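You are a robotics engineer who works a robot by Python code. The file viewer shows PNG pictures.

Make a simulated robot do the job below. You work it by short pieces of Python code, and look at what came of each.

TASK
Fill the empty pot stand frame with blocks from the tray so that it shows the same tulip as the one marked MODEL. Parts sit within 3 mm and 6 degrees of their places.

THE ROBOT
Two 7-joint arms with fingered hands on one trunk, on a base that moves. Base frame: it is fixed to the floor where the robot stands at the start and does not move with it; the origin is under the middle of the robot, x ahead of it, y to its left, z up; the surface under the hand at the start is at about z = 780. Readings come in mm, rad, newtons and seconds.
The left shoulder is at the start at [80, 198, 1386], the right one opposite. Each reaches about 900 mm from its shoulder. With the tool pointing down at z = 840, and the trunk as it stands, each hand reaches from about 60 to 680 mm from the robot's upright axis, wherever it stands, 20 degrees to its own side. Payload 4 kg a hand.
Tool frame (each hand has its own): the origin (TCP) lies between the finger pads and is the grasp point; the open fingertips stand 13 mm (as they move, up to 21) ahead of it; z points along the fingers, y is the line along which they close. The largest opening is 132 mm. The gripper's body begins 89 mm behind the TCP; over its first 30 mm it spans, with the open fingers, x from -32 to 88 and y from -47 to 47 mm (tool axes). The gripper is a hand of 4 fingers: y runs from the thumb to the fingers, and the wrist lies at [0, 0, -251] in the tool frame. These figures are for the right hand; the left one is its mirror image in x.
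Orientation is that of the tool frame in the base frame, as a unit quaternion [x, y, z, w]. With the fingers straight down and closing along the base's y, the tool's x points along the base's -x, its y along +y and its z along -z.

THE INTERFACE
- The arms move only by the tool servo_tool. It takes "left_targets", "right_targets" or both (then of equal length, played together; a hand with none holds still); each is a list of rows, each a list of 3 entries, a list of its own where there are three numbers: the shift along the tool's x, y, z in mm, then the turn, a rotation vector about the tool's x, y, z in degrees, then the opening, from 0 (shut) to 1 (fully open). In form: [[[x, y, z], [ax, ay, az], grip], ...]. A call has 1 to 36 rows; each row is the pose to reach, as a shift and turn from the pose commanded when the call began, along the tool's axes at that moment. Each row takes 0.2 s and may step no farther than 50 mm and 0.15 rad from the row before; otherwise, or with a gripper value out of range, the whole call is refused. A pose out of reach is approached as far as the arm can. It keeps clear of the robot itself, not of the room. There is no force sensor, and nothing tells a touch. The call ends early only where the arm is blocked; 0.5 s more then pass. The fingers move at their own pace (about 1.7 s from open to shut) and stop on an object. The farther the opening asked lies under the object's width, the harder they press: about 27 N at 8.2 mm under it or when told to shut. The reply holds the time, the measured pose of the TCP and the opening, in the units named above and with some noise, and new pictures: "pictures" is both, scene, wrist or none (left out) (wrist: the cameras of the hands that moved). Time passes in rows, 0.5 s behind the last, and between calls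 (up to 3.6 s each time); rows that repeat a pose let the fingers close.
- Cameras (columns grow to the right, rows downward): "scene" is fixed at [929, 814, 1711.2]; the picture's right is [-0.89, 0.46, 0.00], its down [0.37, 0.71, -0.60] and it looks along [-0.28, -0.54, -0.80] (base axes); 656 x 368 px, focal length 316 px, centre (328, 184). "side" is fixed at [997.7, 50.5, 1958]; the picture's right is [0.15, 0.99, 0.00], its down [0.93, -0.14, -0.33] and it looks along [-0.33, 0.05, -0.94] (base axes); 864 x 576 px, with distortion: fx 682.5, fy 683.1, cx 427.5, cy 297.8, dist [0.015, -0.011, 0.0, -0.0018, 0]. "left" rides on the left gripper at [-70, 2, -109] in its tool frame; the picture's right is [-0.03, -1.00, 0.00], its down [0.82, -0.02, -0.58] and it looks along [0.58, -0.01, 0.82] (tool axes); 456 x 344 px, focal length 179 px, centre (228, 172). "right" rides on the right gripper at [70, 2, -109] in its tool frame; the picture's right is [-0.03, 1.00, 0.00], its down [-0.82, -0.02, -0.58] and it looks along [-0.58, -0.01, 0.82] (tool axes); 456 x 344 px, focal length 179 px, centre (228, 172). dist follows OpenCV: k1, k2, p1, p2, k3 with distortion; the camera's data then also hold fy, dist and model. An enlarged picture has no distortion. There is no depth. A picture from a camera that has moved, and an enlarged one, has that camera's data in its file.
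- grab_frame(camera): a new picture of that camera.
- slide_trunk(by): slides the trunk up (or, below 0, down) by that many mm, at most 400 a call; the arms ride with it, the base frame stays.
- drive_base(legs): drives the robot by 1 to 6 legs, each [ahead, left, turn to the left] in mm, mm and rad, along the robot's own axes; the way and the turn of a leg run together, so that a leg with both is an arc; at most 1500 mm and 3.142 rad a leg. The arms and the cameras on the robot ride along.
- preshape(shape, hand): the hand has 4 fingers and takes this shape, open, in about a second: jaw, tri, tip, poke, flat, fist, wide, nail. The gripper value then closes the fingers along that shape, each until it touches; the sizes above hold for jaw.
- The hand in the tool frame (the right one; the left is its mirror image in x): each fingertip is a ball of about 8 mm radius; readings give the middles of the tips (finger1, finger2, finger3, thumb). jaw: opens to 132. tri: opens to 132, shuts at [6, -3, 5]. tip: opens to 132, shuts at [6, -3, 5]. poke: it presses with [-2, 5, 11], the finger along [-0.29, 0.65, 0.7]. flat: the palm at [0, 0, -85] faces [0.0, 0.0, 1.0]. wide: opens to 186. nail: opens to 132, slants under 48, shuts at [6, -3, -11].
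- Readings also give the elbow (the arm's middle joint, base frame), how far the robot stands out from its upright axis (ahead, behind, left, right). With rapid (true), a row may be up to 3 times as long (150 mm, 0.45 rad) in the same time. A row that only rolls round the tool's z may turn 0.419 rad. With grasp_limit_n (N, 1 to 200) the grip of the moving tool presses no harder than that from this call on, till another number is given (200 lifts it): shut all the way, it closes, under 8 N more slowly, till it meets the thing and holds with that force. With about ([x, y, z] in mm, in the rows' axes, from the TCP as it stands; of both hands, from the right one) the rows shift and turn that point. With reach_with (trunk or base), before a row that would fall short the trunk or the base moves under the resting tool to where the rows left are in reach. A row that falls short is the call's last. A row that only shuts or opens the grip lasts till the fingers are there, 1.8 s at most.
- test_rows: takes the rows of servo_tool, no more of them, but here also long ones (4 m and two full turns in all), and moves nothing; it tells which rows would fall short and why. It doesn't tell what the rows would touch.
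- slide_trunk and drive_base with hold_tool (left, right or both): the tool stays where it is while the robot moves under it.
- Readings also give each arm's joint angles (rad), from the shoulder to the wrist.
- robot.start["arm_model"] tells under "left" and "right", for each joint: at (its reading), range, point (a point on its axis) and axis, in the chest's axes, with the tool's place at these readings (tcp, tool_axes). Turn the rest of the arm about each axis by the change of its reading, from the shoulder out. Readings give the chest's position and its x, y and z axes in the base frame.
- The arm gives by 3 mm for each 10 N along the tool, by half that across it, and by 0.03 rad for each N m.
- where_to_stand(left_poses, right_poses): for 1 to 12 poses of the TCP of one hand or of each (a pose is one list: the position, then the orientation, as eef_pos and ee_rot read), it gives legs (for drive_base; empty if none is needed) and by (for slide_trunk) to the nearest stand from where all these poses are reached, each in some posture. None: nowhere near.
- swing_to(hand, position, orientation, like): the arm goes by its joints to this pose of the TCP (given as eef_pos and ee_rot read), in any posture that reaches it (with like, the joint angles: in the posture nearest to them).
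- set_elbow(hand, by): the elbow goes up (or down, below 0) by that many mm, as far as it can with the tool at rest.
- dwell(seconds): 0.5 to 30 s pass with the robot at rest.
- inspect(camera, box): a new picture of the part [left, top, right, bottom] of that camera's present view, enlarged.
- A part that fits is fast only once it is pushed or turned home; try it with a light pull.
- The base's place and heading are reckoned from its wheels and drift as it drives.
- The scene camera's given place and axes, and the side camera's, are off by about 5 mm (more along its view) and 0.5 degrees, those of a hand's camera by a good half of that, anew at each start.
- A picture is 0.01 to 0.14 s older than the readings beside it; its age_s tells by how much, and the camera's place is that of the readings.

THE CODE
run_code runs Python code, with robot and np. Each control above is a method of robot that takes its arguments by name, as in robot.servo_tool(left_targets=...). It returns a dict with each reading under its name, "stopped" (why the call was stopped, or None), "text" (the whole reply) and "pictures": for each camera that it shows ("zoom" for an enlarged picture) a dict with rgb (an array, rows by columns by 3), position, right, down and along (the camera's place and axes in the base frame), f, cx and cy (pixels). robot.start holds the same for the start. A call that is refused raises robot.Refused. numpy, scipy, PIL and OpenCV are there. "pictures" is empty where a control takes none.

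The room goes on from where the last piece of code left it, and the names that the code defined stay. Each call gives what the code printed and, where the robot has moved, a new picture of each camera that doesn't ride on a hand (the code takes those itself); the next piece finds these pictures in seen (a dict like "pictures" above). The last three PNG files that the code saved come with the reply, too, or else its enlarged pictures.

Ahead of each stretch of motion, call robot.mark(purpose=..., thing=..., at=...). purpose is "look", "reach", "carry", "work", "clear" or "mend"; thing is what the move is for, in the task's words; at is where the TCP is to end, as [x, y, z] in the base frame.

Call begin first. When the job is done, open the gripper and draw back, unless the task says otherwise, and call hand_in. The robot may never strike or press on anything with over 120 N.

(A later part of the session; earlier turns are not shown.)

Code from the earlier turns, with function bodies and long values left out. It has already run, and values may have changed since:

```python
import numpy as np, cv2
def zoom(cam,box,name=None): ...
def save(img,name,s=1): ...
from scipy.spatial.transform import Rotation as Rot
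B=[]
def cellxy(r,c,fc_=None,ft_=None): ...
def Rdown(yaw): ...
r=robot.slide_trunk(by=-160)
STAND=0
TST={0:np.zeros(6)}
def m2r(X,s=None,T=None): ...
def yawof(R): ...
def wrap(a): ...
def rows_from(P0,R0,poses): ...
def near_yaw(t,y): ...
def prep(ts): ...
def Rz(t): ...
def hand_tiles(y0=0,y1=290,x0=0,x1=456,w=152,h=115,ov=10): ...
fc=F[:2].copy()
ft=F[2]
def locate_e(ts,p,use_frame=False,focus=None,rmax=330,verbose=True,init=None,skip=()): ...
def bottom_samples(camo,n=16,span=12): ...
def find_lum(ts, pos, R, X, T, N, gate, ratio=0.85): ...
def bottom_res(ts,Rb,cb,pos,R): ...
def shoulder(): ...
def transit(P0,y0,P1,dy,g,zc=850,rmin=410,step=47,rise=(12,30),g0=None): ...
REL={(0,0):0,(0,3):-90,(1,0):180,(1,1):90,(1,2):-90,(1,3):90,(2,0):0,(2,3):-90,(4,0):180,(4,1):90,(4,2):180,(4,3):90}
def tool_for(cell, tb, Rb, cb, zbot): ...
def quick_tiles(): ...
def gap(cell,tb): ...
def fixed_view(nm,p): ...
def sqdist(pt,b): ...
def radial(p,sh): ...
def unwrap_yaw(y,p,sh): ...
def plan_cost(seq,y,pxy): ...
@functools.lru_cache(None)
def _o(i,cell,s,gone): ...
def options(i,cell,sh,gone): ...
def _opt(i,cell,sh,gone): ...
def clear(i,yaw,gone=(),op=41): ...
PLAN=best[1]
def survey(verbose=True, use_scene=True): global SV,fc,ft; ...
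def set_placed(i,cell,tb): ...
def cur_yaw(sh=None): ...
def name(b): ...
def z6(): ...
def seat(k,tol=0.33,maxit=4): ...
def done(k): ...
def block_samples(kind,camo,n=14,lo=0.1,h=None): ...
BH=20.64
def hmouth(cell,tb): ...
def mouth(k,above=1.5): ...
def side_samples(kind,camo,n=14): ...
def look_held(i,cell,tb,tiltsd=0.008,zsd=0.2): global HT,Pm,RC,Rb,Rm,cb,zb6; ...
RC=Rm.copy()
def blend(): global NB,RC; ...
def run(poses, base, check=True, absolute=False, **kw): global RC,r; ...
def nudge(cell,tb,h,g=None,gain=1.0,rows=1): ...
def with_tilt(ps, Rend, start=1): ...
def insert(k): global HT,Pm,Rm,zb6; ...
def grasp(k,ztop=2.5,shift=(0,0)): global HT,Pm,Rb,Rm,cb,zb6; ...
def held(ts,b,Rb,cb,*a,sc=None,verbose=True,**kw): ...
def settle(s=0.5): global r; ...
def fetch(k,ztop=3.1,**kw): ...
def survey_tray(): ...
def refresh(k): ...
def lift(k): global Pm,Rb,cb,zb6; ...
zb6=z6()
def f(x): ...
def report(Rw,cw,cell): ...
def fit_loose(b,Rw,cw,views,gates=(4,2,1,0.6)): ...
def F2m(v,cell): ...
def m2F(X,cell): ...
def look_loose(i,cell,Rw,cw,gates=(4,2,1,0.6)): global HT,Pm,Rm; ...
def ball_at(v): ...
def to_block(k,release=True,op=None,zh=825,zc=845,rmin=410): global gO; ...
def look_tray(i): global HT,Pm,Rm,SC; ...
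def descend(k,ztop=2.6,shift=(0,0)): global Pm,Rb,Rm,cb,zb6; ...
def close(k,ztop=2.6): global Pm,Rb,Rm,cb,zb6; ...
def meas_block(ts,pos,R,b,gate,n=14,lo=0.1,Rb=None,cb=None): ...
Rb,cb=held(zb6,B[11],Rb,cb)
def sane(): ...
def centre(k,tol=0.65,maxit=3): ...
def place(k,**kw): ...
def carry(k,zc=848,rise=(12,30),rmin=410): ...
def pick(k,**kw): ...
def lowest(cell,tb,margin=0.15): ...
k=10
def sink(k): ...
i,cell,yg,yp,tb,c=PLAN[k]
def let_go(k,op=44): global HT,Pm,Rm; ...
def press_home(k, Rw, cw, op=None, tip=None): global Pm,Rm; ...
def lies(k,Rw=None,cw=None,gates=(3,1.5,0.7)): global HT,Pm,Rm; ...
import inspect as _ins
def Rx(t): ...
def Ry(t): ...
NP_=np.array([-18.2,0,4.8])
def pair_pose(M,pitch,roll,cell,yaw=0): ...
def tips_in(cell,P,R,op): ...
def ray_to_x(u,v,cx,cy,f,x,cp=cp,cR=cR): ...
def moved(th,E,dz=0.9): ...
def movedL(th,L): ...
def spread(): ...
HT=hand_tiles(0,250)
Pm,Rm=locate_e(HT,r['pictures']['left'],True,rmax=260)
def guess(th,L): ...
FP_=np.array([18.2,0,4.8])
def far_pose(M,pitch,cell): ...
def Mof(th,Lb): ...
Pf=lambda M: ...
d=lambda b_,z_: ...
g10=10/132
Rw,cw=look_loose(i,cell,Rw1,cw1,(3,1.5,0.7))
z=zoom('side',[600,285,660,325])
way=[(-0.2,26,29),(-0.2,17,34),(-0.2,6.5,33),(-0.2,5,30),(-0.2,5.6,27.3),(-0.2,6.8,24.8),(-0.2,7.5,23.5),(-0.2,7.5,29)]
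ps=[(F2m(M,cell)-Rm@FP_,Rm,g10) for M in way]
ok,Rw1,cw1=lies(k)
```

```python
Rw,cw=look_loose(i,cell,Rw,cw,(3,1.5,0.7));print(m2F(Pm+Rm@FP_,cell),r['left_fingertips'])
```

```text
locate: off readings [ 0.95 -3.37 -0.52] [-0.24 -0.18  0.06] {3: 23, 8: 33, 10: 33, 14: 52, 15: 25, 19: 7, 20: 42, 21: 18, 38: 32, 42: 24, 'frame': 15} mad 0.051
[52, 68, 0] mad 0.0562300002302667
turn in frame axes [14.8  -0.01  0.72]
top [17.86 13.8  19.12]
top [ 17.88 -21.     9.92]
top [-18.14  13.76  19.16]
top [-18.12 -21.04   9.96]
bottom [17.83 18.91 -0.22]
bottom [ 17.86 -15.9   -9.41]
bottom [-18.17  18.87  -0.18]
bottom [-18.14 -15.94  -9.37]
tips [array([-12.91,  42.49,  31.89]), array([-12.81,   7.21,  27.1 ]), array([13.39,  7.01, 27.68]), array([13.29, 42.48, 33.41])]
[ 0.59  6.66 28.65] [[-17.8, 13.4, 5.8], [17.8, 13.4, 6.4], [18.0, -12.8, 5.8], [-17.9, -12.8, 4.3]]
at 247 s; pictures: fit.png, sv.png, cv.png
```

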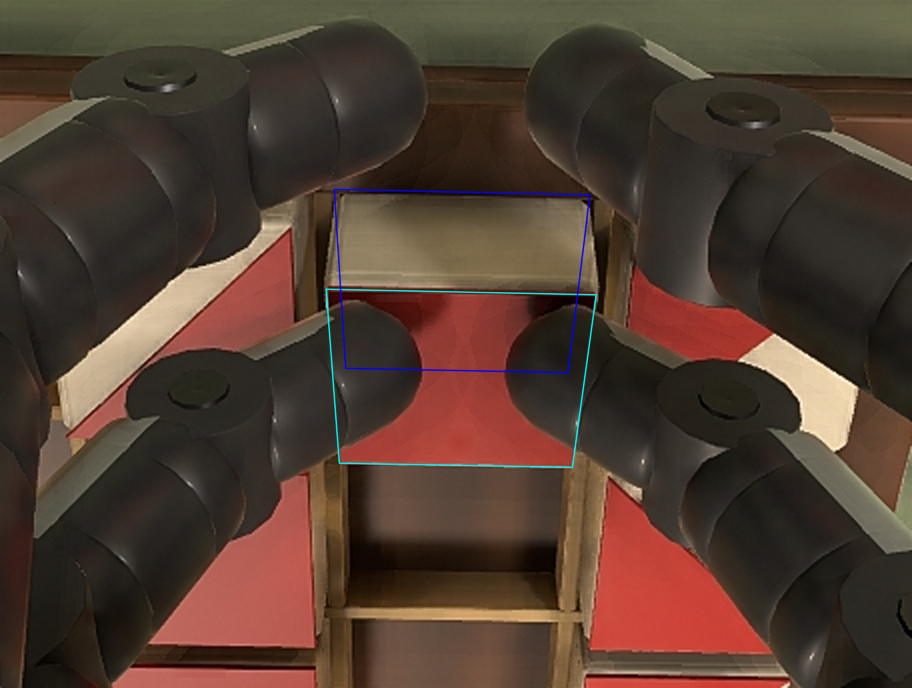

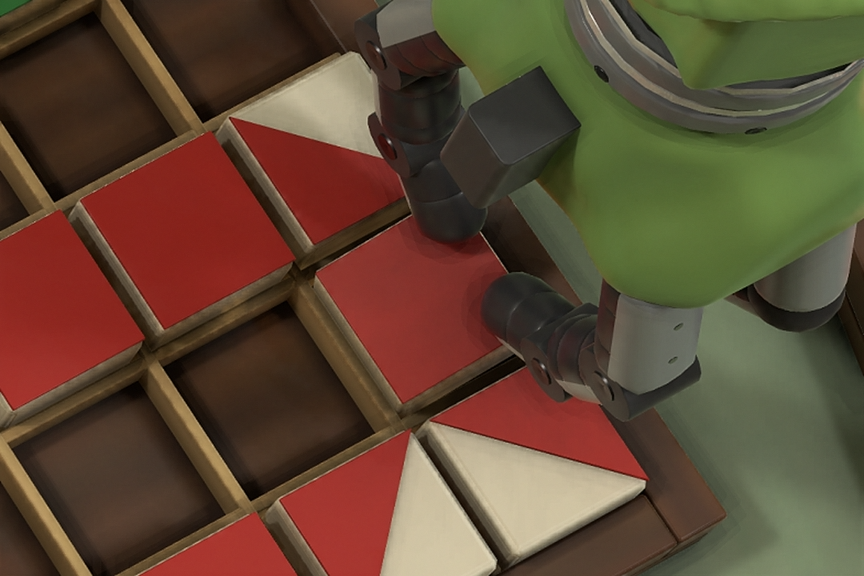

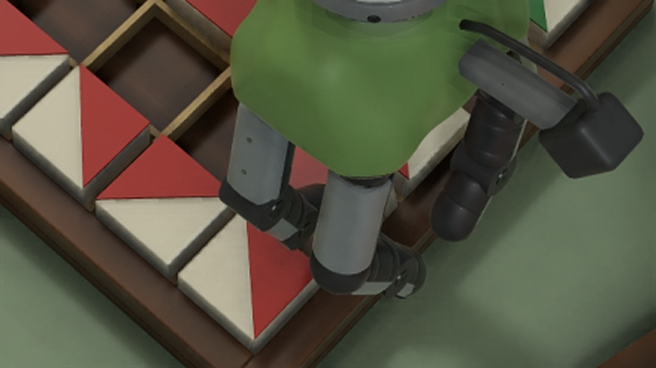

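```python
g3=3/132
way=[(0.1,6.8,29.5),(0,7,27),(0,7.8,24.5),(0,8.8,22.3),(0,9.6,20.6),(0,9.6,20.6),(0,9.3,30)]
ps=[(F2m(M,cell)-Rm@FP_,Rm,g3) for M in way]
robot.mark(purpose='mend',thing='red block wedged in its cell',at=[float(a) for a in m2r(ps[-2][0])])
run(ps,(Pm,Rm),check=False);survey(False)
ok,Rw1,cw1=lies(k);print(ok)
Rw2,cw2=look_loose(i,cell,*((Rw1,cw1) if ok else (Rw,cw)),(3,1.5,0.7))
```

```text
t 249.6 rows 7 stopped None w 2.4 q [1.688, 0.518, 0.559, 0.721, 2.288, 2.154, -1.267] chest z 1248.3
frame moved [0.01 0.08] 0.01 n 92
  placed 1 (0, 1) off [-0.04  0.1 ] yaw -0.09 height -2.42 tilt [-0.33 -0.55] [56, 0]
  placed 15 (2, 2) off [ 0.39 -0.03] yaw -0.18 height -3.07 tilt [ 0.36 -0.47] [56, 0]
locate: off readings [-0.3  -1.05 -0.93] [-0.2  -0.18  0.07] {3: 22, 8: 33, 10: 24, 14: 30, 15: 25, 19: 6, 20: 42, 21: 19, 26: 7, 38: 35, 42: 28, 'frame': 15} mad 0.041
[60] mad 0.01864665380515393
   lies at [-0.11 -0.83 -0.91] lean [0.04 0.46]
True
locate: off readings [-0.3  -1.05 -0.94] [-0.2  -0.19  0.07] {3: 22, 8: 33, 10: 24, 14: 30, 15: 25, 19: 6, 20: 42, 21: 19, 26: 7, 38: 35, 42: 28, 'frame': 15} mad 0.041
[60, 68, 4] mad 0.06427393531861268
turn in frame axes [ 0.05 -0.12  0.69]
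top [17.87 17.62 10.46]
top [ 17.89 -18.38  10.43]
top [-18.13  17.6   10.38]
top [-18.11 -18.4   10.35]
bottom [17.91 17.63 -9.54]
bottom [ 17.93 -18.37  -9.57]
bottom [-18.09  17.62  -9.62]
bottom [-18.07 -18.38  -9.65]
tips [array([-10.45,  46.15,  34.8 ]), array([-9.95,  9.99, 29.85]), array([ 8.75, 10.55, 30.65]), array([ 8.25, 46.23, 34.65])]
at 250 s; pictures: scene, side, fit.png, sv.png, cv.png
```

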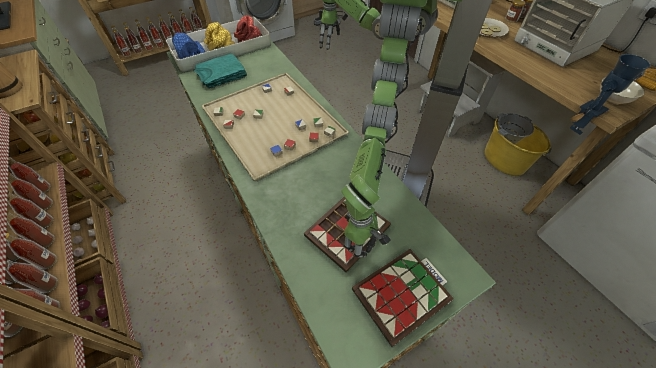

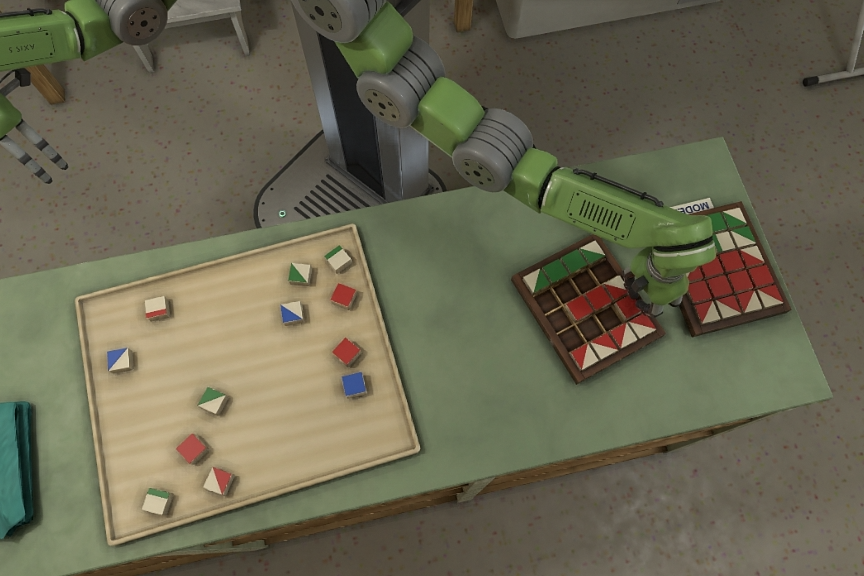

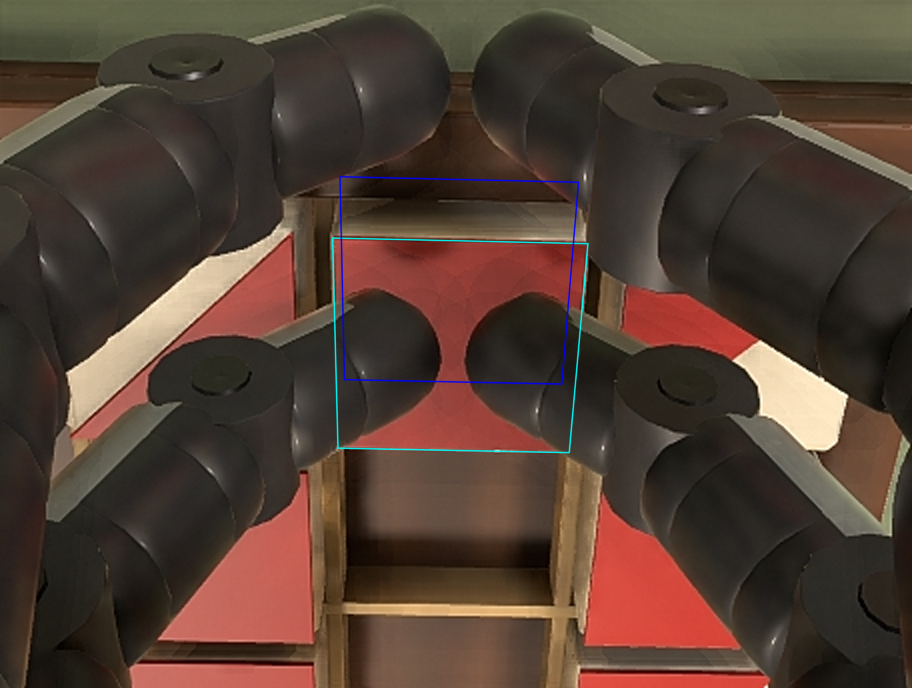

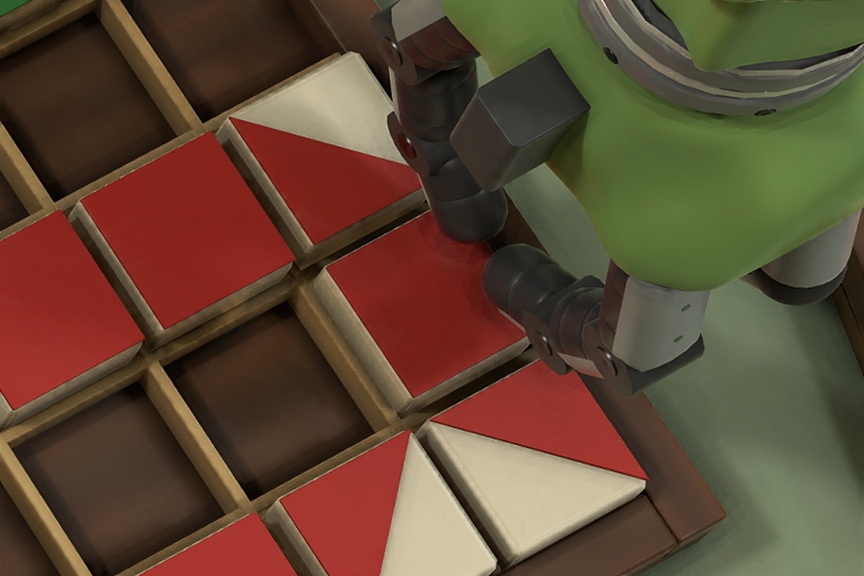

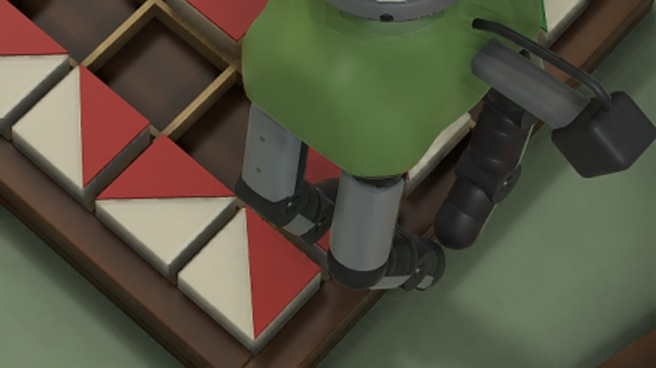

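```python
done(10);B[13]['c']=cw2[:2].copy();B[13]['t']=yawof(Rw2)
survey_tray();sh=shoulder();print('shoulder',sh,'fc',fc,np.degrees(ft))
for j,b in enumerate(B[:24]):
    if b['where']=='tray': d_=b['c']-sh[:2];print(j,b['kind'],b.get('col'),name(b),b['c'].round(1),'yaw',round(np.degrees(b['t']),1),'r',round(np.linalg.norm(d_)),'az',round(np.degrees(np.arctan2(d_[1],d_[0]))))
for c_ in [(3,2),(3,1),(3,0),(2,0),(1,0),(1,1),(1,2),(1,3)]:
    d_=cellxy(*c_)-sh[:2];print(c_,REL[c_],cellxy(*c_).round(1),'r',round(np.linalg.norm(d_)),'az',round(np.degrees(np.arctan2(d_[1],d_[0]))))
print([(p[0],p[1],round(np.degrees(p[2])),round(np.degrees(p[3])),round(np.degrees(p[4]))) for p in PLAN])
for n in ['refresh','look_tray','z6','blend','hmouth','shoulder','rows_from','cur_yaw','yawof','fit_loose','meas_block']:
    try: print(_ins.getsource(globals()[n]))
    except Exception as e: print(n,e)
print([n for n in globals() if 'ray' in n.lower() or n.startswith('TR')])
```

```text
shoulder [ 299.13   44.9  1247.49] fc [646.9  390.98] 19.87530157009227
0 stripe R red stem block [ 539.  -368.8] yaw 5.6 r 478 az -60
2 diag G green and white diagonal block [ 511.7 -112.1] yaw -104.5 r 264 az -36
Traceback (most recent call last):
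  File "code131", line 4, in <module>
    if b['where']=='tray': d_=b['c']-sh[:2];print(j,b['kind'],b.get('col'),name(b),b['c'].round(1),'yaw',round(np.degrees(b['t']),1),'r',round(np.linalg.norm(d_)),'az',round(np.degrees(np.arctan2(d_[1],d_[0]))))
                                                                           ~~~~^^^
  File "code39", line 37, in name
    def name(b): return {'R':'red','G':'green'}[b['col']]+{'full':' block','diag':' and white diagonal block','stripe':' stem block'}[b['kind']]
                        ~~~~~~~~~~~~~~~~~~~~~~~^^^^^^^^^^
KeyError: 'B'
at 250 s; pictures: 2046_zoom.png, 2047_zoom.png, 2048_zoom.png
```

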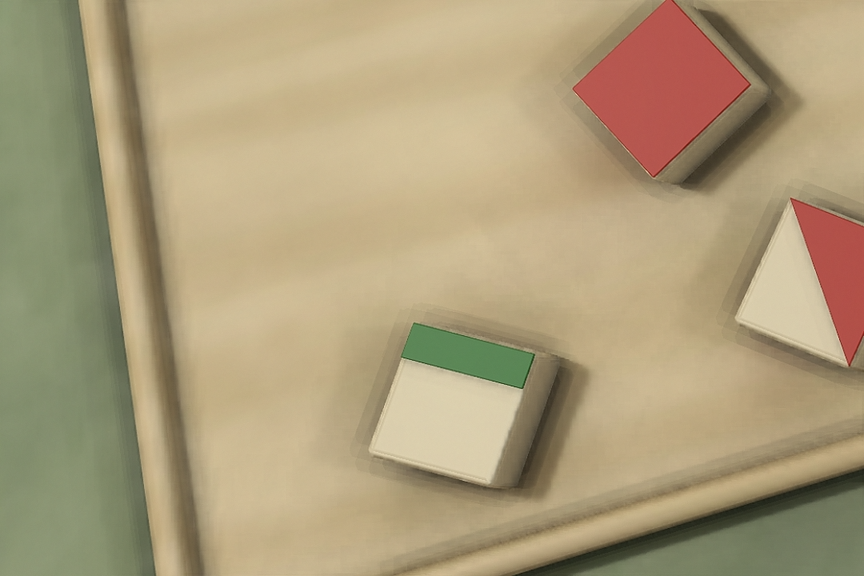

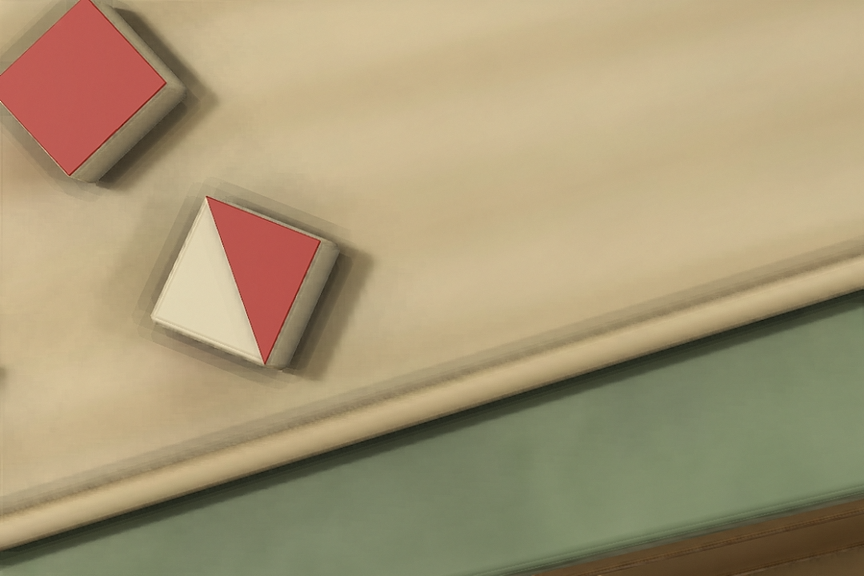

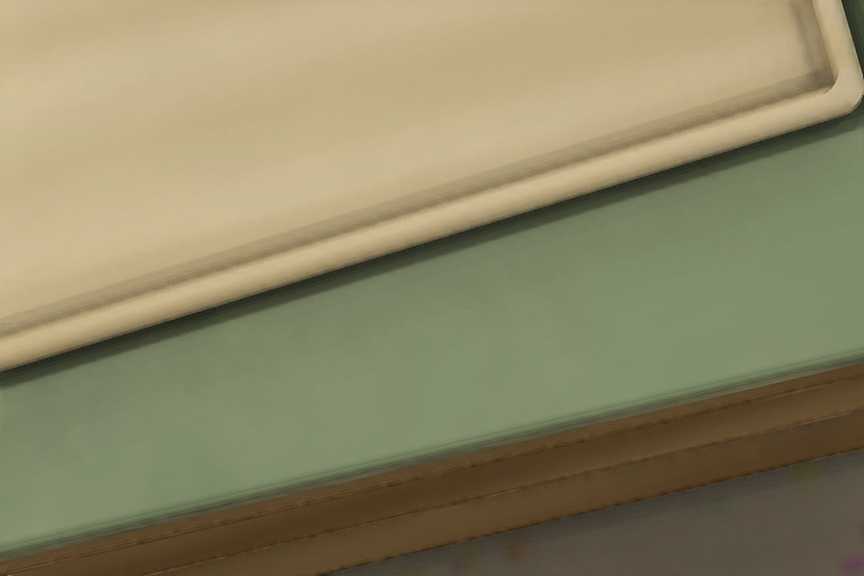

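```python
for j,b in enumerate(B[:24]):
    if b['where']=='tray': d_=b['c']-sh[:2];print(j,b['kind'],b['col'],b['c'].round(1),'yaw',round(np.degrees(b['t']),1),'r',round(np.linalg.norm(d_)),'az',round(np.degrees(np.arctan2(d_[1],d_[0]))))
for c_ in [(3,2),(3,1),(3,0),(2,0),(1,0),(1,1),(1,2),(1,3)]:
    d_=cellxy(*c_)-sh[:2];print(c_,REL[c_],cellxy(*c_).round(1),'r',round(np.linalg.norm(d_)),'az',round(np.degrees(np.arctan2(d_[1],d_[0]))))
print([(p[0],p[1],round(np.degrees(p[2])),round(np.degrees(p[3])),round(np.degrees(p[4]))) for p in PLAN])
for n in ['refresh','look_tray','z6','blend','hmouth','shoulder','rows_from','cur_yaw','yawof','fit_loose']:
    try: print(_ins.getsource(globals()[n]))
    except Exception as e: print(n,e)
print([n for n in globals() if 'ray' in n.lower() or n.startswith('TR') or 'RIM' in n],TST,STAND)
```

```text
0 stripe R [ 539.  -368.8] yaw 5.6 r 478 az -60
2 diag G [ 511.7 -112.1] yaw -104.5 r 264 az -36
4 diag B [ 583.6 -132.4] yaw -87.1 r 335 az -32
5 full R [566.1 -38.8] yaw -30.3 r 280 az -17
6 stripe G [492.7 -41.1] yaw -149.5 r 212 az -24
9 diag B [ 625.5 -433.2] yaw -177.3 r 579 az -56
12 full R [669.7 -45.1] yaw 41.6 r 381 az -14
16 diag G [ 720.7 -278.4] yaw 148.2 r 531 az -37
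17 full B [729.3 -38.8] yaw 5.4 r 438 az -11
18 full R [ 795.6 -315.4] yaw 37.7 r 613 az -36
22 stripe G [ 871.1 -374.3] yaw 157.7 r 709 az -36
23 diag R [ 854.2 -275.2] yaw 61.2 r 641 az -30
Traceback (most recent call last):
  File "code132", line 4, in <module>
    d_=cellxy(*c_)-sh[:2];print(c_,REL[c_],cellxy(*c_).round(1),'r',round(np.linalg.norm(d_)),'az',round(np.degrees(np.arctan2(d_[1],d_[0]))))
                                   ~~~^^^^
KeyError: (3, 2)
at 250 s; pictures: none, as the robot has not moved
```

```python
print(REL)
for c_ in [(3,2),(3,1),(3,0),(2,0),(1,0),(1,1),(1,2),(1,3)]:
    d_=cellxy(*c_)-sh[:2];print(c_,cellxy(*c_).round(1),'r',round(np.linalg.norm(d_)),'az',round(np.degrees(np.arctan2(d_[1],d_[0]))))
print([(p[0],p[1],round(np.degrees(p[2])),round(np.degrees(p[3])),round(np.degrees(p[4]))) for p in PLAN])
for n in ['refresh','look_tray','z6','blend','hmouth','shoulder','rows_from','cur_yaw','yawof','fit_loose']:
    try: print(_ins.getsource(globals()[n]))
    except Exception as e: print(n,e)
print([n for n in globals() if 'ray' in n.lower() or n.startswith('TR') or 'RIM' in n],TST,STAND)
```

```text
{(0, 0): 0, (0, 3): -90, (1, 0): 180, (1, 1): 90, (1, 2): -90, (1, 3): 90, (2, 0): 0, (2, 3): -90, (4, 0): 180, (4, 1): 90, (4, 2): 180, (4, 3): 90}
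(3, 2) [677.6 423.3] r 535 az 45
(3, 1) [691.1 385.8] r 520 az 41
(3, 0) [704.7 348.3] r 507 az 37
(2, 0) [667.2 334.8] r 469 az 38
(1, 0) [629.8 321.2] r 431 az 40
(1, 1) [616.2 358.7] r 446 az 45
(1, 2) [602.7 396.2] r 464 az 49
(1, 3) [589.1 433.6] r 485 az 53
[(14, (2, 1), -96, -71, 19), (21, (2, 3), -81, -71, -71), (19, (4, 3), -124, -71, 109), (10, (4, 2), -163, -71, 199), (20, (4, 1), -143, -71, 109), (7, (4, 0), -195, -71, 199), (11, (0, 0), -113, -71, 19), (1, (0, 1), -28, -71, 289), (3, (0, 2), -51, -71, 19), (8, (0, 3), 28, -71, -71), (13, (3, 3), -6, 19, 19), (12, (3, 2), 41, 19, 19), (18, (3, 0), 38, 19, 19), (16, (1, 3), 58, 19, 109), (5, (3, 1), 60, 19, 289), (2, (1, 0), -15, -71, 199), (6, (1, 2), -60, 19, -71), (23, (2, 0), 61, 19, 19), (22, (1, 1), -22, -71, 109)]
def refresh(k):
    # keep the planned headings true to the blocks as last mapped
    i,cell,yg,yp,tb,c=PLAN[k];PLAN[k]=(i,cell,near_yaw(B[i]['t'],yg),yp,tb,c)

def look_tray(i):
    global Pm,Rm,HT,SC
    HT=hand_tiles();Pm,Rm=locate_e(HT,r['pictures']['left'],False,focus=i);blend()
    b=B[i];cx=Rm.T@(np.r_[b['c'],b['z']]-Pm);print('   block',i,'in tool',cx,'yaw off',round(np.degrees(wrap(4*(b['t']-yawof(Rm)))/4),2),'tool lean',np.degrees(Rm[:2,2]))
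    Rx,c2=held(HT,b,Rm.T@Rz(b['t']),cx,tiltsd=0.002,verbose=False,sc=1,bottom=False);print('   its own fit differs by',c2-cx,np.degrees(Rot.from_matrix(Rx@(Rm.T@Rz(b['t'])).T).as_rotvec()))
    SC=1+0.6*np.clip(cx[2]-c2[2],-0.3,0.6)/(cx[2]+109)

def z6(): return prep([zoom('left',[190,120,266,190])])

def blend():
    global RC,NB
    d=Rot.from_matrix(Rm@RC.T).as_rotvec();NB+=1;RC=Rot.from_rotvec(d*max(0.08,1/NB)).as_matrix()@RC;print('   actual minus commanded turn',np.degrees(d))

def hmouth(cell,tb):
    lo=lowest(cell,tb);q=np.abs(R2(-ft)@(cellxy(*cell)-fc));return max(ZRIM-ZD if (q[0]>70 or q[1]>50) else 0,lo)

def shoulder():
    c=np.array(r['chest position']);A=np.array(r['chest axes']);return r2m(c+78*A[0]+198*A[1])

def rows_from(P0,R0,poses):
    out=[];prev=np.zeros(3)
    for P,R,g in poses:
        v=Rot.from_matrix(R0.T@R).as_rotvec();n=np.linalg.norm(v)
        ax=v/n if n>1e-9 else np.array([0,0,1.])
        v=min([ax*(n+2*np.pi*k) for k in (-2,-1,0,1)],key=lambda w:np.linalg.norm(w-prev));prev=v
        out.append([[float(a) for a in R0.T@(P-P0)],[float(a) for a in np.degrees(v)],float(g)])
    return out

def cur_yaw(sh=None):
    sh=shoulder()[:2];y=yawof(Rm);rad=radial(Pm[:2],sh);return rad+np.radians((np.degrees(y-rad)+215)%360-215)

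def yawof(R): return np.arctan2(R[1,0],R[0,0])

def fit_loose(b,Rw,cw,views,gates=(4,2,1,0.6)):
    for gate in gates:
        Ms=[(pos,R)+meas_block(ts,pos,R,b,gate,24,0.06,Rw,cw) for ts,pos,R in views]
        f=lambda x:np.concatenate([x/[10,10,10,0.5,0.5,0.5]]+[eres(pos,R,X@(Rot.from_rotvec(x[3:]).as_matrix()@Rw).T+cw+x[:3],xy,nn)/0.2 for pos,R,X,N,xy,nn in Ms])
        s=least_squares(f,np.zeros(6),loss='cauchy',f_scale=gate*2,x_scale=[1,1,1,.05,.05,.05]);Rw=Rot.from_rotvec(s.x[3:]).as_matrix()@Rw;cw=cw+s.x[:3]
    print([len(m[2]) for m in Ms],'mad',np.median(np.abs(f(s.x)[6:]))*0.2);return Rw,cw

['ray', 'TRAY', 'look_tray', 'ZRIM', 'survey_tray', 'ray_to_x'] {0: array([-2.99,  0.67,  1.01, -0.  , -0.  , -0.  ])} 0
at 250 s; pictures: none, as the robot has not moved
```

```python
PIT=np.radians(23);DG=2.9;gS=32/132;TILT=np.radians(6.3)
Rb_0=(Ry(-PIT)@Rdown(0)).T          # a level block in the tool frame, heading as the tool
cb_0=NP_+Rb_0@np.array([0,0,DG])
def split(R):
    # R = tilt * Rz(yaw)
    n=R[:,2];ax=np.cross([0,0,1],n);s=np.linalg.norm(ax);tv=ax/s*np.arctan2(s,n[2]) if s>1e-9 else np.zeros(3)
    return tv,yawof(Rot.from_rotvec(-tv).as_matrix()@R)
def glide(P1,R1,dyaw,g,zc=846,rise=(12,30),rmin=380,g0=None,start=None):
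    # flowing way of the pinch point, to the tool pose (P1,R1); the turn about the vertical is the one nearest to dyaw
    P0,R0=(Pm,RC) if start is None else start;sh=shoulder()[:2]
    t0,y0=split(R0@Rb_0);t1,y1=split(R1@Rb_0);dy=dyaw+wrap(y1-y0-dyaw);A=P0+R0@NP_;Z=P1+R1@NP_;a,b=A[:2],Z[:2]
    ori=lambda u:Rot.from_rotvec(t0+(t1-t0)*u).as_matrix()@Rz(y0+dy*u)@Rb_0.T
    u=np.linspace(0,1,51);d=b-a;nn=np.array([-d[1],d[0]])/np.linalg.norm(d);nn*=np.sign(nn@((a+b)/2-sh));W=np.array([(ori(v)@([0,0,-251]-NP_))[:2] for v in u])
    for bow in np.arange(0,400,5):
        C=a+u[:,None]*d+(4*u*(1-u))[:,None]*bow*nn;rw=np.linalg.norm(C+W-sh,axis=1);ra,rb=rw[0],rw[-1]
        need=np.minimum(rmin,np.minimum(ra+max(0,rmin-ra)*u*2.5,rb+max(0,rmin-rb)*(1-u)*2.5))
        if (rw>=need-1.5).all(): break
    s=np.r_[0,np.cumsum(np.linalg.norm(np.diff(C,axis=0),axis=1))];L=s[-1]
    for n in range(4,35):
        w=np.ones(n);w[0]=0.1;w[1]=0.55;w[-1]=0.2;w[-2]=0.6;e=np.cumsum(w)/w.sum();w2=np.ones(n);w2[0]=0.2;w2[-1]=0.4;e2=np.cumsum(w2)/w2.sum()
        ps=[(np.r_[a,min(max(zc,A[2]),A[2]+rise[0])]-R0@NP_,R0,g if g0 is None else g0)] if rise else []
        for j in range(n):
            z=zc
            if rise and j==0: z=min(zc,A[2]+rise[1])
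            if j>=n-3: z=min(z,Z[2]+(zc-Z[2])*(0.85,0.45,0)[j-(n-3)])
            R=ori(e2[j]);ps.append((np.array([np.interp(e[j]*L,s,C[:,0]),np.interp(e[j]*L,s,C[:,1]),z])-R@NP_,R,g))
        q=[(P0,R0,0)]+ps
        if max(np.linalg.norm(q[j+1][0]-q[j][0]) for j in range(len(ps)))<48.5 and max(Rot.from_matrix(q[j+1][1]@q[j][1].T).magnitude() for j in range(len(ps)))<0.146: break
    return ps
def pick_pose(i,yg,up=0):
    b=B[i];R=Rz(near_yaw(b['t'],yg))@Rb_0.T;return np.r_[b['c'],b['z']+up]-R@cb_0,R
def cell_pose(cell,tb,Rb,cb,lb,lz,th=TILT,a=0):
    # block tilted with its -b bottom edge at (lb,lz) in the cell
    Q=Rz(ft)@Rx(th)@Rz(-ft);top=F2m((a,lb,lz),cell)+Q@Rz(ft)@np.array([0,18,BH]);R=Q@Rz(tb)@Rb.T;return top-R@cb,R
def trial(ps):
    out=[]
    for j in range(0,len(ps),max(1,len(ps)//30+1)): out.append(ps[j])
    return robot.test_rows(left_targets=rows_from(Pm,RC,out+[ps[-1]]))['text'].split('\n')[0][:420]
y_now=split(RC@Rb_0)[1]
for i_,yg in ((12,-48),(12,42),(12,-138),(18,-52),(18,38),(16,58)):
    yg=np.radians(yg);P1,R1=pick_pose(i_,yg,20);ps=glide(P1,R1,yg-y_now,0.33);ps.append((*pick_pose(i_,yg),0.33))
    P2,R2_=cell_pose((3,2),ft,Rb_0,cb_0,-17,14);ps2=glide(P2,R2_,ft-yg,0.33,start=ps[-1][:2])
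    print(i_,round(np.degrees(yg)),len(ps),len(ps2),trial(ps+ps2))
```

```text
12 -48 16 14 every row is in reach
12 42 18 14 every row is in reach
12 -138 16 22 every row is in reach
18 -52 22 20 every row is in reach
18 38 22 19 every row is in reach
16 58 21 19 every row is in reach
at 250 s; pictures: scene, side
```

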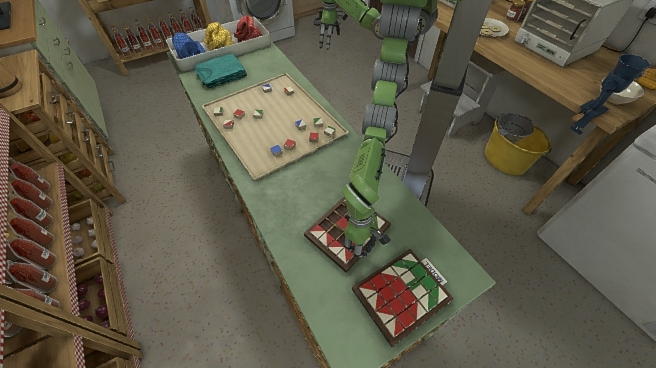

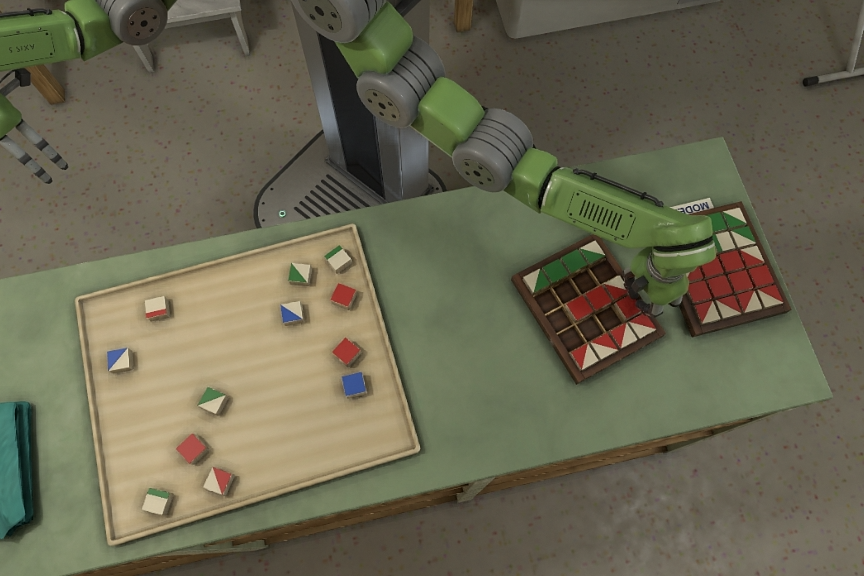

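```python
PIT=np.radians(25);Rb_0=(Ry(-PIT)@Rdown(0)).T;cb_0=NP_+Rb_0@np.array([0,0,DG]);gO=44/132
def z6n(): return prep([zoom('left',[190,102,266,172])])
def grip_state(tag=''):
    e=Rb_0.T@(cb-cb_0);ln=np.degrees(Rb_0.T@Rb[:,2])[:2];yw=np.degrees(wrap(4*split(Rb_0.T@Rb)[1])/4)
    print('  ',tag,'block in pinch: ahead,left',e[:2],'depth',round(DG+e[2],2),'lean',ln,'yaw',round(yw,2));return e,ln
def fit_held(i,tiltsd=0.02,zsd=0.6,**kw):
    global Rb,cb,zb6
    zb6=z6n();Rb,cb=held(zb6,B[i],Rb,cb,tiltsd=tiltsd,zsd=zsd,**kw);return grip_state()
def go_pick(i,yg,rise=(14,32),**kw):
    yg=near_yaw(B[i]['t'],np.radians(yg));P1,R1=pick_pose(i,yg,19);y0=cur_yaw()
    ps=glide(P1,R1,yg-y0,gO,rise=rise,**kw)
    robot.mark(purpose='reach',thing=name(B[i])+' in the tray',at=[float(a) for a in m2r(pick_pose(i,yg)[0])])
    run(ps+[ps[-1]],(Pm,Rm),absolute=True);look_tray(i);return yg
def down_to(i,yg):
    global Pm,Rm,Rb,cb
    b=B[i];Rg=Rz(wrap(yg-split(Rm@Rb_0)[1]))@Rm;G=np.r_[b['c'],b['z']]-Rg@cb_0
    run([(np.r_[G[:2],Pm[2]+(G[2]-Pm[2])*u],Rg,gO) for u in (0.35,0.85,1.0,1.0)],(Pm,Rm))
    Rb,cb=Rg.T@Rz(b['t']),cb_0.copy();fit_held(i,0.002,0.8,bottom=False);Rm=Rz(b['t'])@Rb.T;Pm=np.r_[b['c'],b['z']]-Rm@cb
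def pinch(i):
    global Pm
    e=Rb_0.T@(cb-cb_0);ps=[];G=Pm.copy()
    if abs(e[0])>0.8 or abs(e[1])>1.2 or e[2]>0.7 or e[2]<-0.3: G=Pm+Rm@Rb_0@(e*[0.9,0.8,0.9]);ps=[(G,Rm,gO)]
    run(ps+[(G,Rm,gS)],(Pm,Rm));B[i]['where']='hand';Pm=G
    globals()['cb']=cb-Rm.T@(G-(Pm if not ps else G))+(cb_0-cb if ps else 0);print(r['left_fingertips']);return fit_held(i)
i,cell,tb=12,(3,2),None
yg=go_pick(12,-48);survey(False)
save(zoom('left',[150,90,310,211]),'now',1.6)
```

```text
t 253.6 rows 16 stopped None w 44.0 q [0.785, -0.271, 0.541, 1.857, 2.641, 2.258, 0.089] chest z 1246.1
locate: off readings [-1.12 -1.92  0.31] [-0.11 -0.04 -0.03] {4: 42, 5: 21, 12: 56, 17: 17} mad 0.061
   actual minus commanded turn [0.08 0.17 0.02]
   block 12 in tool [-23.91   0.37  20.52] yaw off -0.06 tool lean [ 15.92 -18.04]
   its own fit differs by [ 0.15 -0.    0.41] [0.01 0.03 0.1 ]
frame moved [0.   0.07] 0.01 n 92
  placed 13 (3, 3) off [-0.09 -0.45] yaw -0.03 height -0.21 tilt [ 0.19 -0.21] [56, 56]
at 254 s; pictures: scene, side, now.png
```

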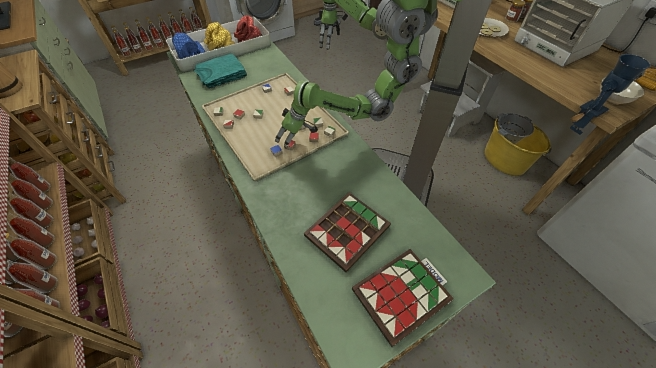

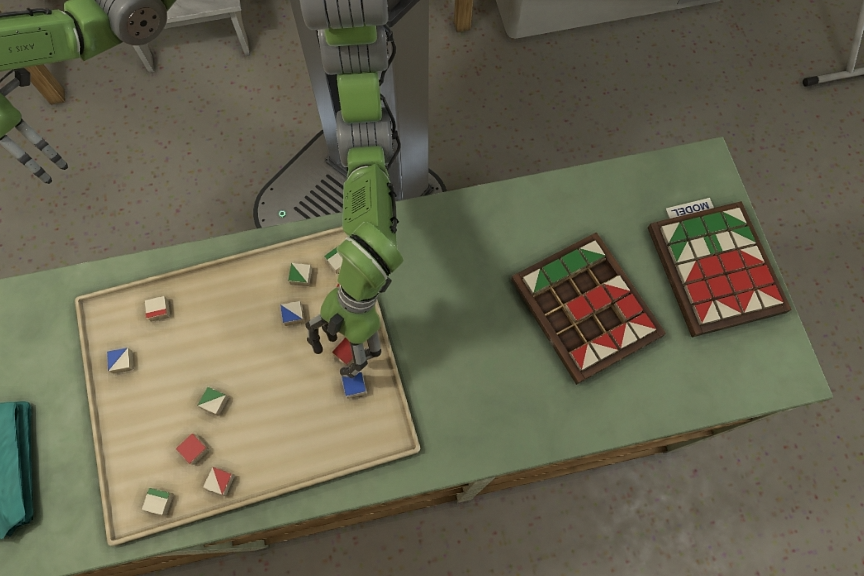

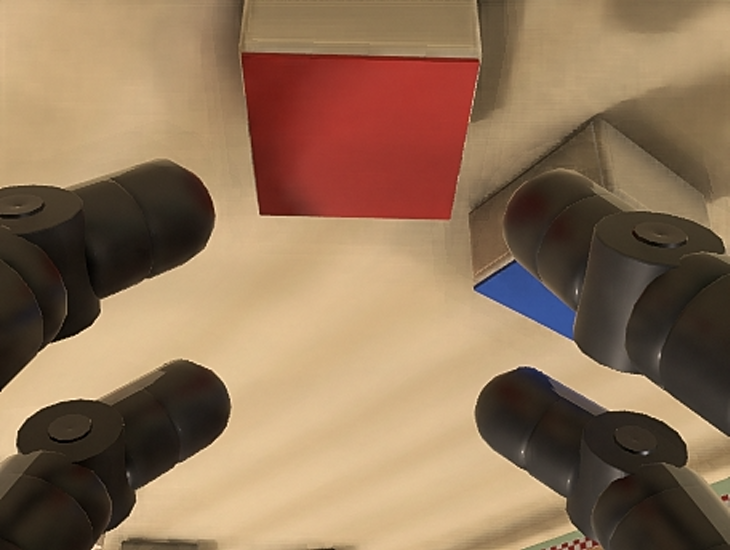

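```python
down_to(12,yg);save(zb6[0],'pick',1.3)
e=Rb_0.T@(cb-cb_0)
if np.abs(e).max()<2.5: pinch(12);save(zb6[0],'held',1.3)
```

```text
t 254.5 rows 4 stopped None w 44.0 q [0.78, -0.265, 0.494, 1.845, 2.691, 2.173, 0.131] chest z 1246.1
held top [-17.28   0.     3.19] bottom [-25.92  -0.04  21.93] lean [23.99  0.11] n 96 0 0 mad 0.035 bot/side res [0 0]
    block in pinch: ahead,left [ 0.02 -0.01] depth 1.96 lean [-0.25 -0.11] yaw -0.08
t 255.8 rows 2 stopped None w 29.3 q [0.78, -0.267, 0.492, 1.845, 2.693, 2.169, 0.133] chest z 1246.1
[[-17.4, 23.2, 4.6], [17.9, 9.6, 0.0], [18.1, -9.7, 1.2], [-18.6, -22.6, 5.8]]
held top [-16.46   0.22   1.65] bottom [-24.98   0.3   20.45] lean [23.65 -0.23] n 92 0 0 mad 0.017 bot/side res [0 0]
    block in pinch: ahead,left [ 0.11 -0.22] depth 3.7 lean [-0.62  0.23] yaw -0.26
at 256 s; pictures: scene, side, pick.png, held.png
```

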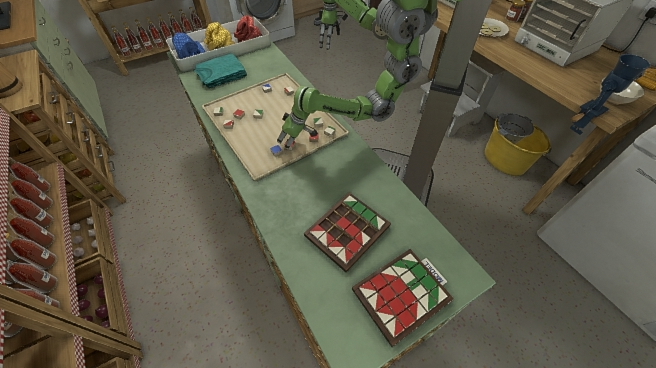

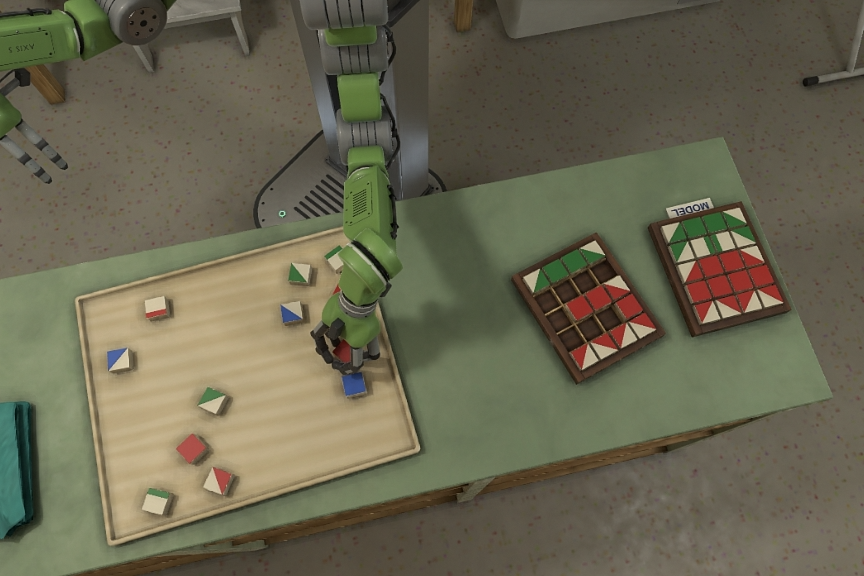

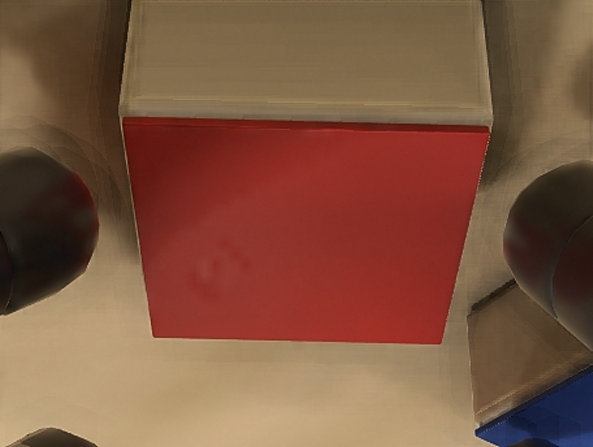

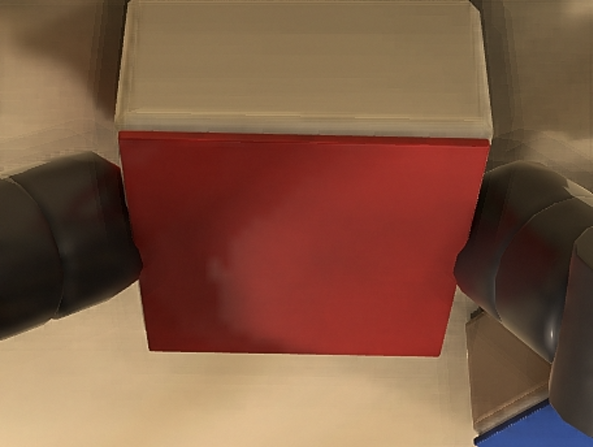

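```python
TILT=np.radians(8)
def z6n(): return prep([zoom('left',[188,96,268,168])])
def where(cell,tb):
    # the held block in the cell's axes: low (-b) and high (+b) bottom edges
    Rw=Rm@Rb;F=Rz(-ft)@Rw@Rz(ft-tb);c=m2F(Pm+Rm@cb,cell);lo=c+F@[0,-18,-BH];hi=c+F@[0,18,-BH];tv,yw=split(F)
    T=m2F(Pm+Rm@np.array([-18.2,-23,4.8]),cell)
    print('>> cell',cell,'low edge',lo,'high edge',hi,'roll,pitch',np.degrees(tv[:2]),'yaw',round(np.degrees(yw),2),'thumb z',round(T[2],2));return lo,hi,tv,yw,T[2]
def see(i,cell,tb,tiltsd=0.015,zsd=0.3):
    global Pm,Rm,HT
    HT=hand_tiles(0,230);Pm,Rm=locate_e(HT,r['pictures']['left'],True,rmax=260);blend();fit_held(i,tiltsd,zsd);return where(cell,tb)
def take_to(i,cell,th=None,**kw):
    global tb
    y0=cur_yaw();rel=wrap(split(Rm@Rb)[1]-split(Rm@Rb_0)[1]);tb=ft+np.round(rel/(np.pi/2))*np.pi/2
    if B[i]['kind']!='full': assert abs(wrap(tb-ft-np.radians(REL[cell])))<0.01,np.degrees(tb-ft)
    P1,R1=cell_pose(cell,tb,Rb,cb,-17.3,15,TILT if th is None else th);ps=glide(P1,R1,ft-y0,gS,zc=850,**kw)
    robot.mark(purpose='carry',thing=name(B[i])+' to its cell in the pot stand frame',at=[float(a) for a in m2r(P1-[0,0,18])])
    run(ps+[ps[-1]],(Pm,Rm),absolute=True);print(r['left_fingertips']);return see(i,cell,tb,0.04,0.6)
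st=take_to(12,(3,2));save(zoom('left',[150,80,310,201]),'now',1.6);save(zb6[0],'held',1.3)
```

```text
t 259.5 rows 16 stopped None w 31.6 q [1.634, 0.19, 0.403, 1.45, 2.56, 1.957, 0.475] chest z 1248.4
[[-18.2, 24.9, 6.0], [17.8, 23.1, 5.6], [18.2, -22.3, 5.4], [-17.4, -24.8, 6.0]]
locate: off readings [-1.22 -3.13 -1.51] [-0.21 -0.16  0.03] {7: 16, 13: 43, 14: 56, 15: 56, 19: 7, 20: 17, 21: 42, 26: 32, 42: 56, 'frame': 32} mad 0.056
   actual minus commanded turn [-0.26  0.16  0.2 ]
held top [-16.37   0.09   3.29] bottom [-24.86   0.06  22.1 ] lean [23.57  0.1 ] n 90 16 0 mad 0.025 bot/side res [0.06 0.  ]
    block in pinch: ahead,left [ 0.88 -0.1 ] depth 2.26 lean [-0.71 -0.1 ] yaw 0.02
>> cell (3, 2) low edge [  1.15 -18.14  12.32] high edge [ 0.87 17.49 17.42] roll,pitch [8.14 0.18] yaw 0.45 thumb z 36.31
at 259 s; pictures: scene, side, now.png, held.png
```

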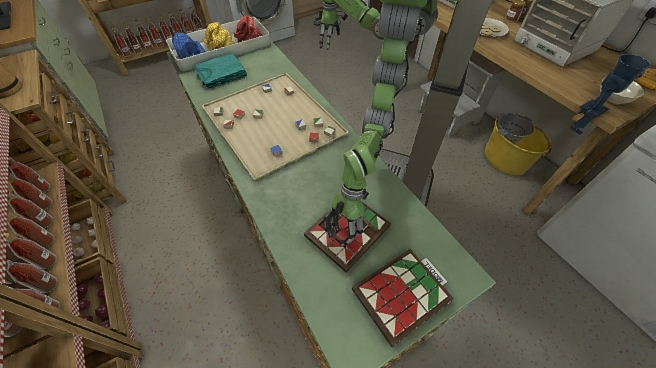

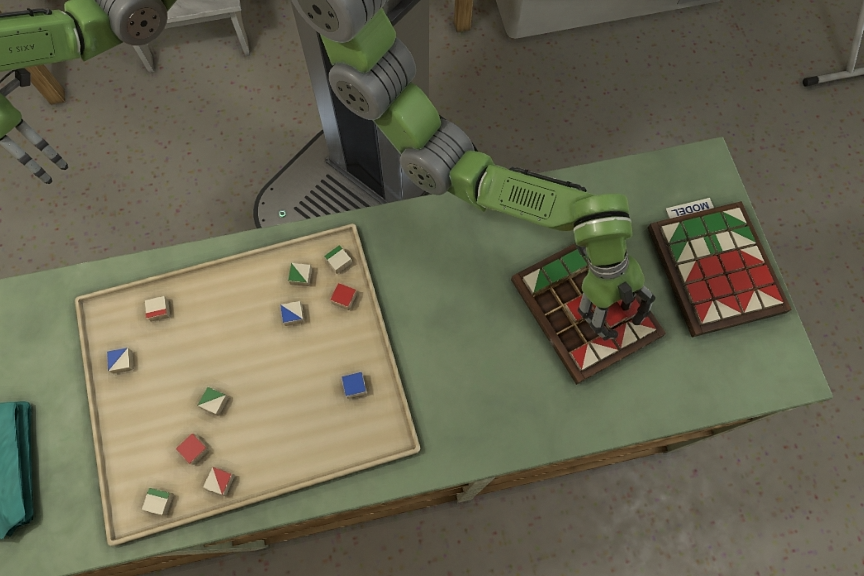

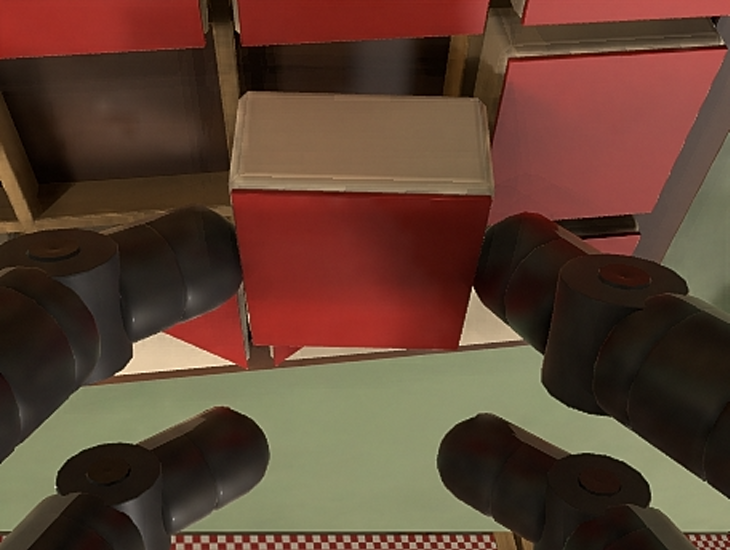

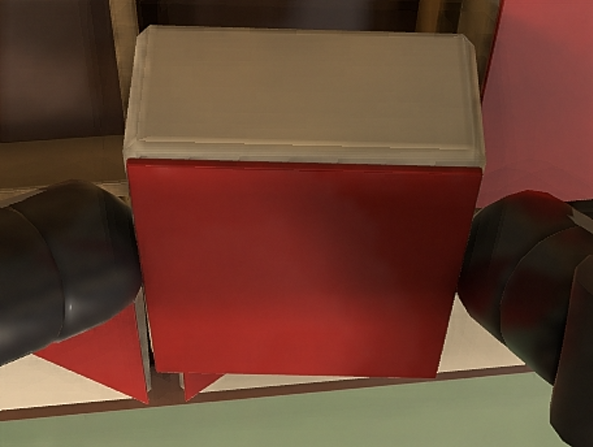

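```python
def steer(cell,tb,pts,th=None,g=None,gain=1.0):
    # rows that bring the block's low edge through pts [(lb,lz)], turning only for errors that matter
    Rt=cell_pose(cell,tb,Rb,cb,0,0,TILT if th is None else th)[1];dv=Rz(-ft)@Rot.from_matrix(Rt@Rm.T).as_rotvec();dv*=np.abs(dv)>[0.012,0.015,0.005];R=Rot.from_rotvec(Rz(ft)@dv).as_matrix()@Rm
    X=cb+Rb@Rz(ft-tb)@np.array([0,-18,-BH]);Xm=cb+Rb@np.array([0,0,-BH]);now=m2F(Pm+Rm@X,cell);da=0.5*m2F(R@(Xm-X)+F2m((0,0,0),cell),cell)[0]
    return [(F2m((now[0]+gain*(-da-now[0]),lb,lz),cell)-R@X,R,gS if g is None else g) for lb,lz in pts]
run(steer(cell,tb,[(-17.4,8),(-17.3,3),(-17.3,1.6),(-17.3,1.6)]),(Pm,Rm));print(r['left_fingertips'])
st=see(i,cell,tb);save(zoom('left',[150,80,310,201]),'now',1.6)
```

```text
t 260.9 rows 4 stopped None w 31.6 q [1.642, 0.185, 0.386, 1.447, 2.594, 1.918, 0.482] chest z 1248.4
[[-18.2, 24.9, 6.0], [17.8, 23.1, 5.6], [18.2, -22.3, 5.4], [-17.4, -24.8, 6.0]]
locate: off readings [-1.64 -2.47 -0.79] [-0.14 -0.15 -0.02] {10: 18, 13: 32, 14: 56, 15: 56, 20: 24, 21: 42, 26: 25, 38: 35, 42: 56, 'frame': 29} mad 0.058
   actual minus commanded turn [-0.44 -0.19  0.12]
held top [-16.32   0.09   3.39] bottom [-24.79   0.04  22.22] lean [23.5   0.14] n 82 10 0 mad 0.019 bot/side res [0.13 0.  ]
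    block in pinch: ahead,left [ 0.97 -0.1 ] depth 2.18 lean [-0.79 -0.14] yaw 0.03
>> cell (3, 2) low edge [  0.32 -17.28   1.94] high edge [ 0.34 18.38  6.87] roll,pitch [ 7.88 -0.22] yaw -0.05 thumb z 25.81
at 261 s; pictures: scene, side, now.png
```

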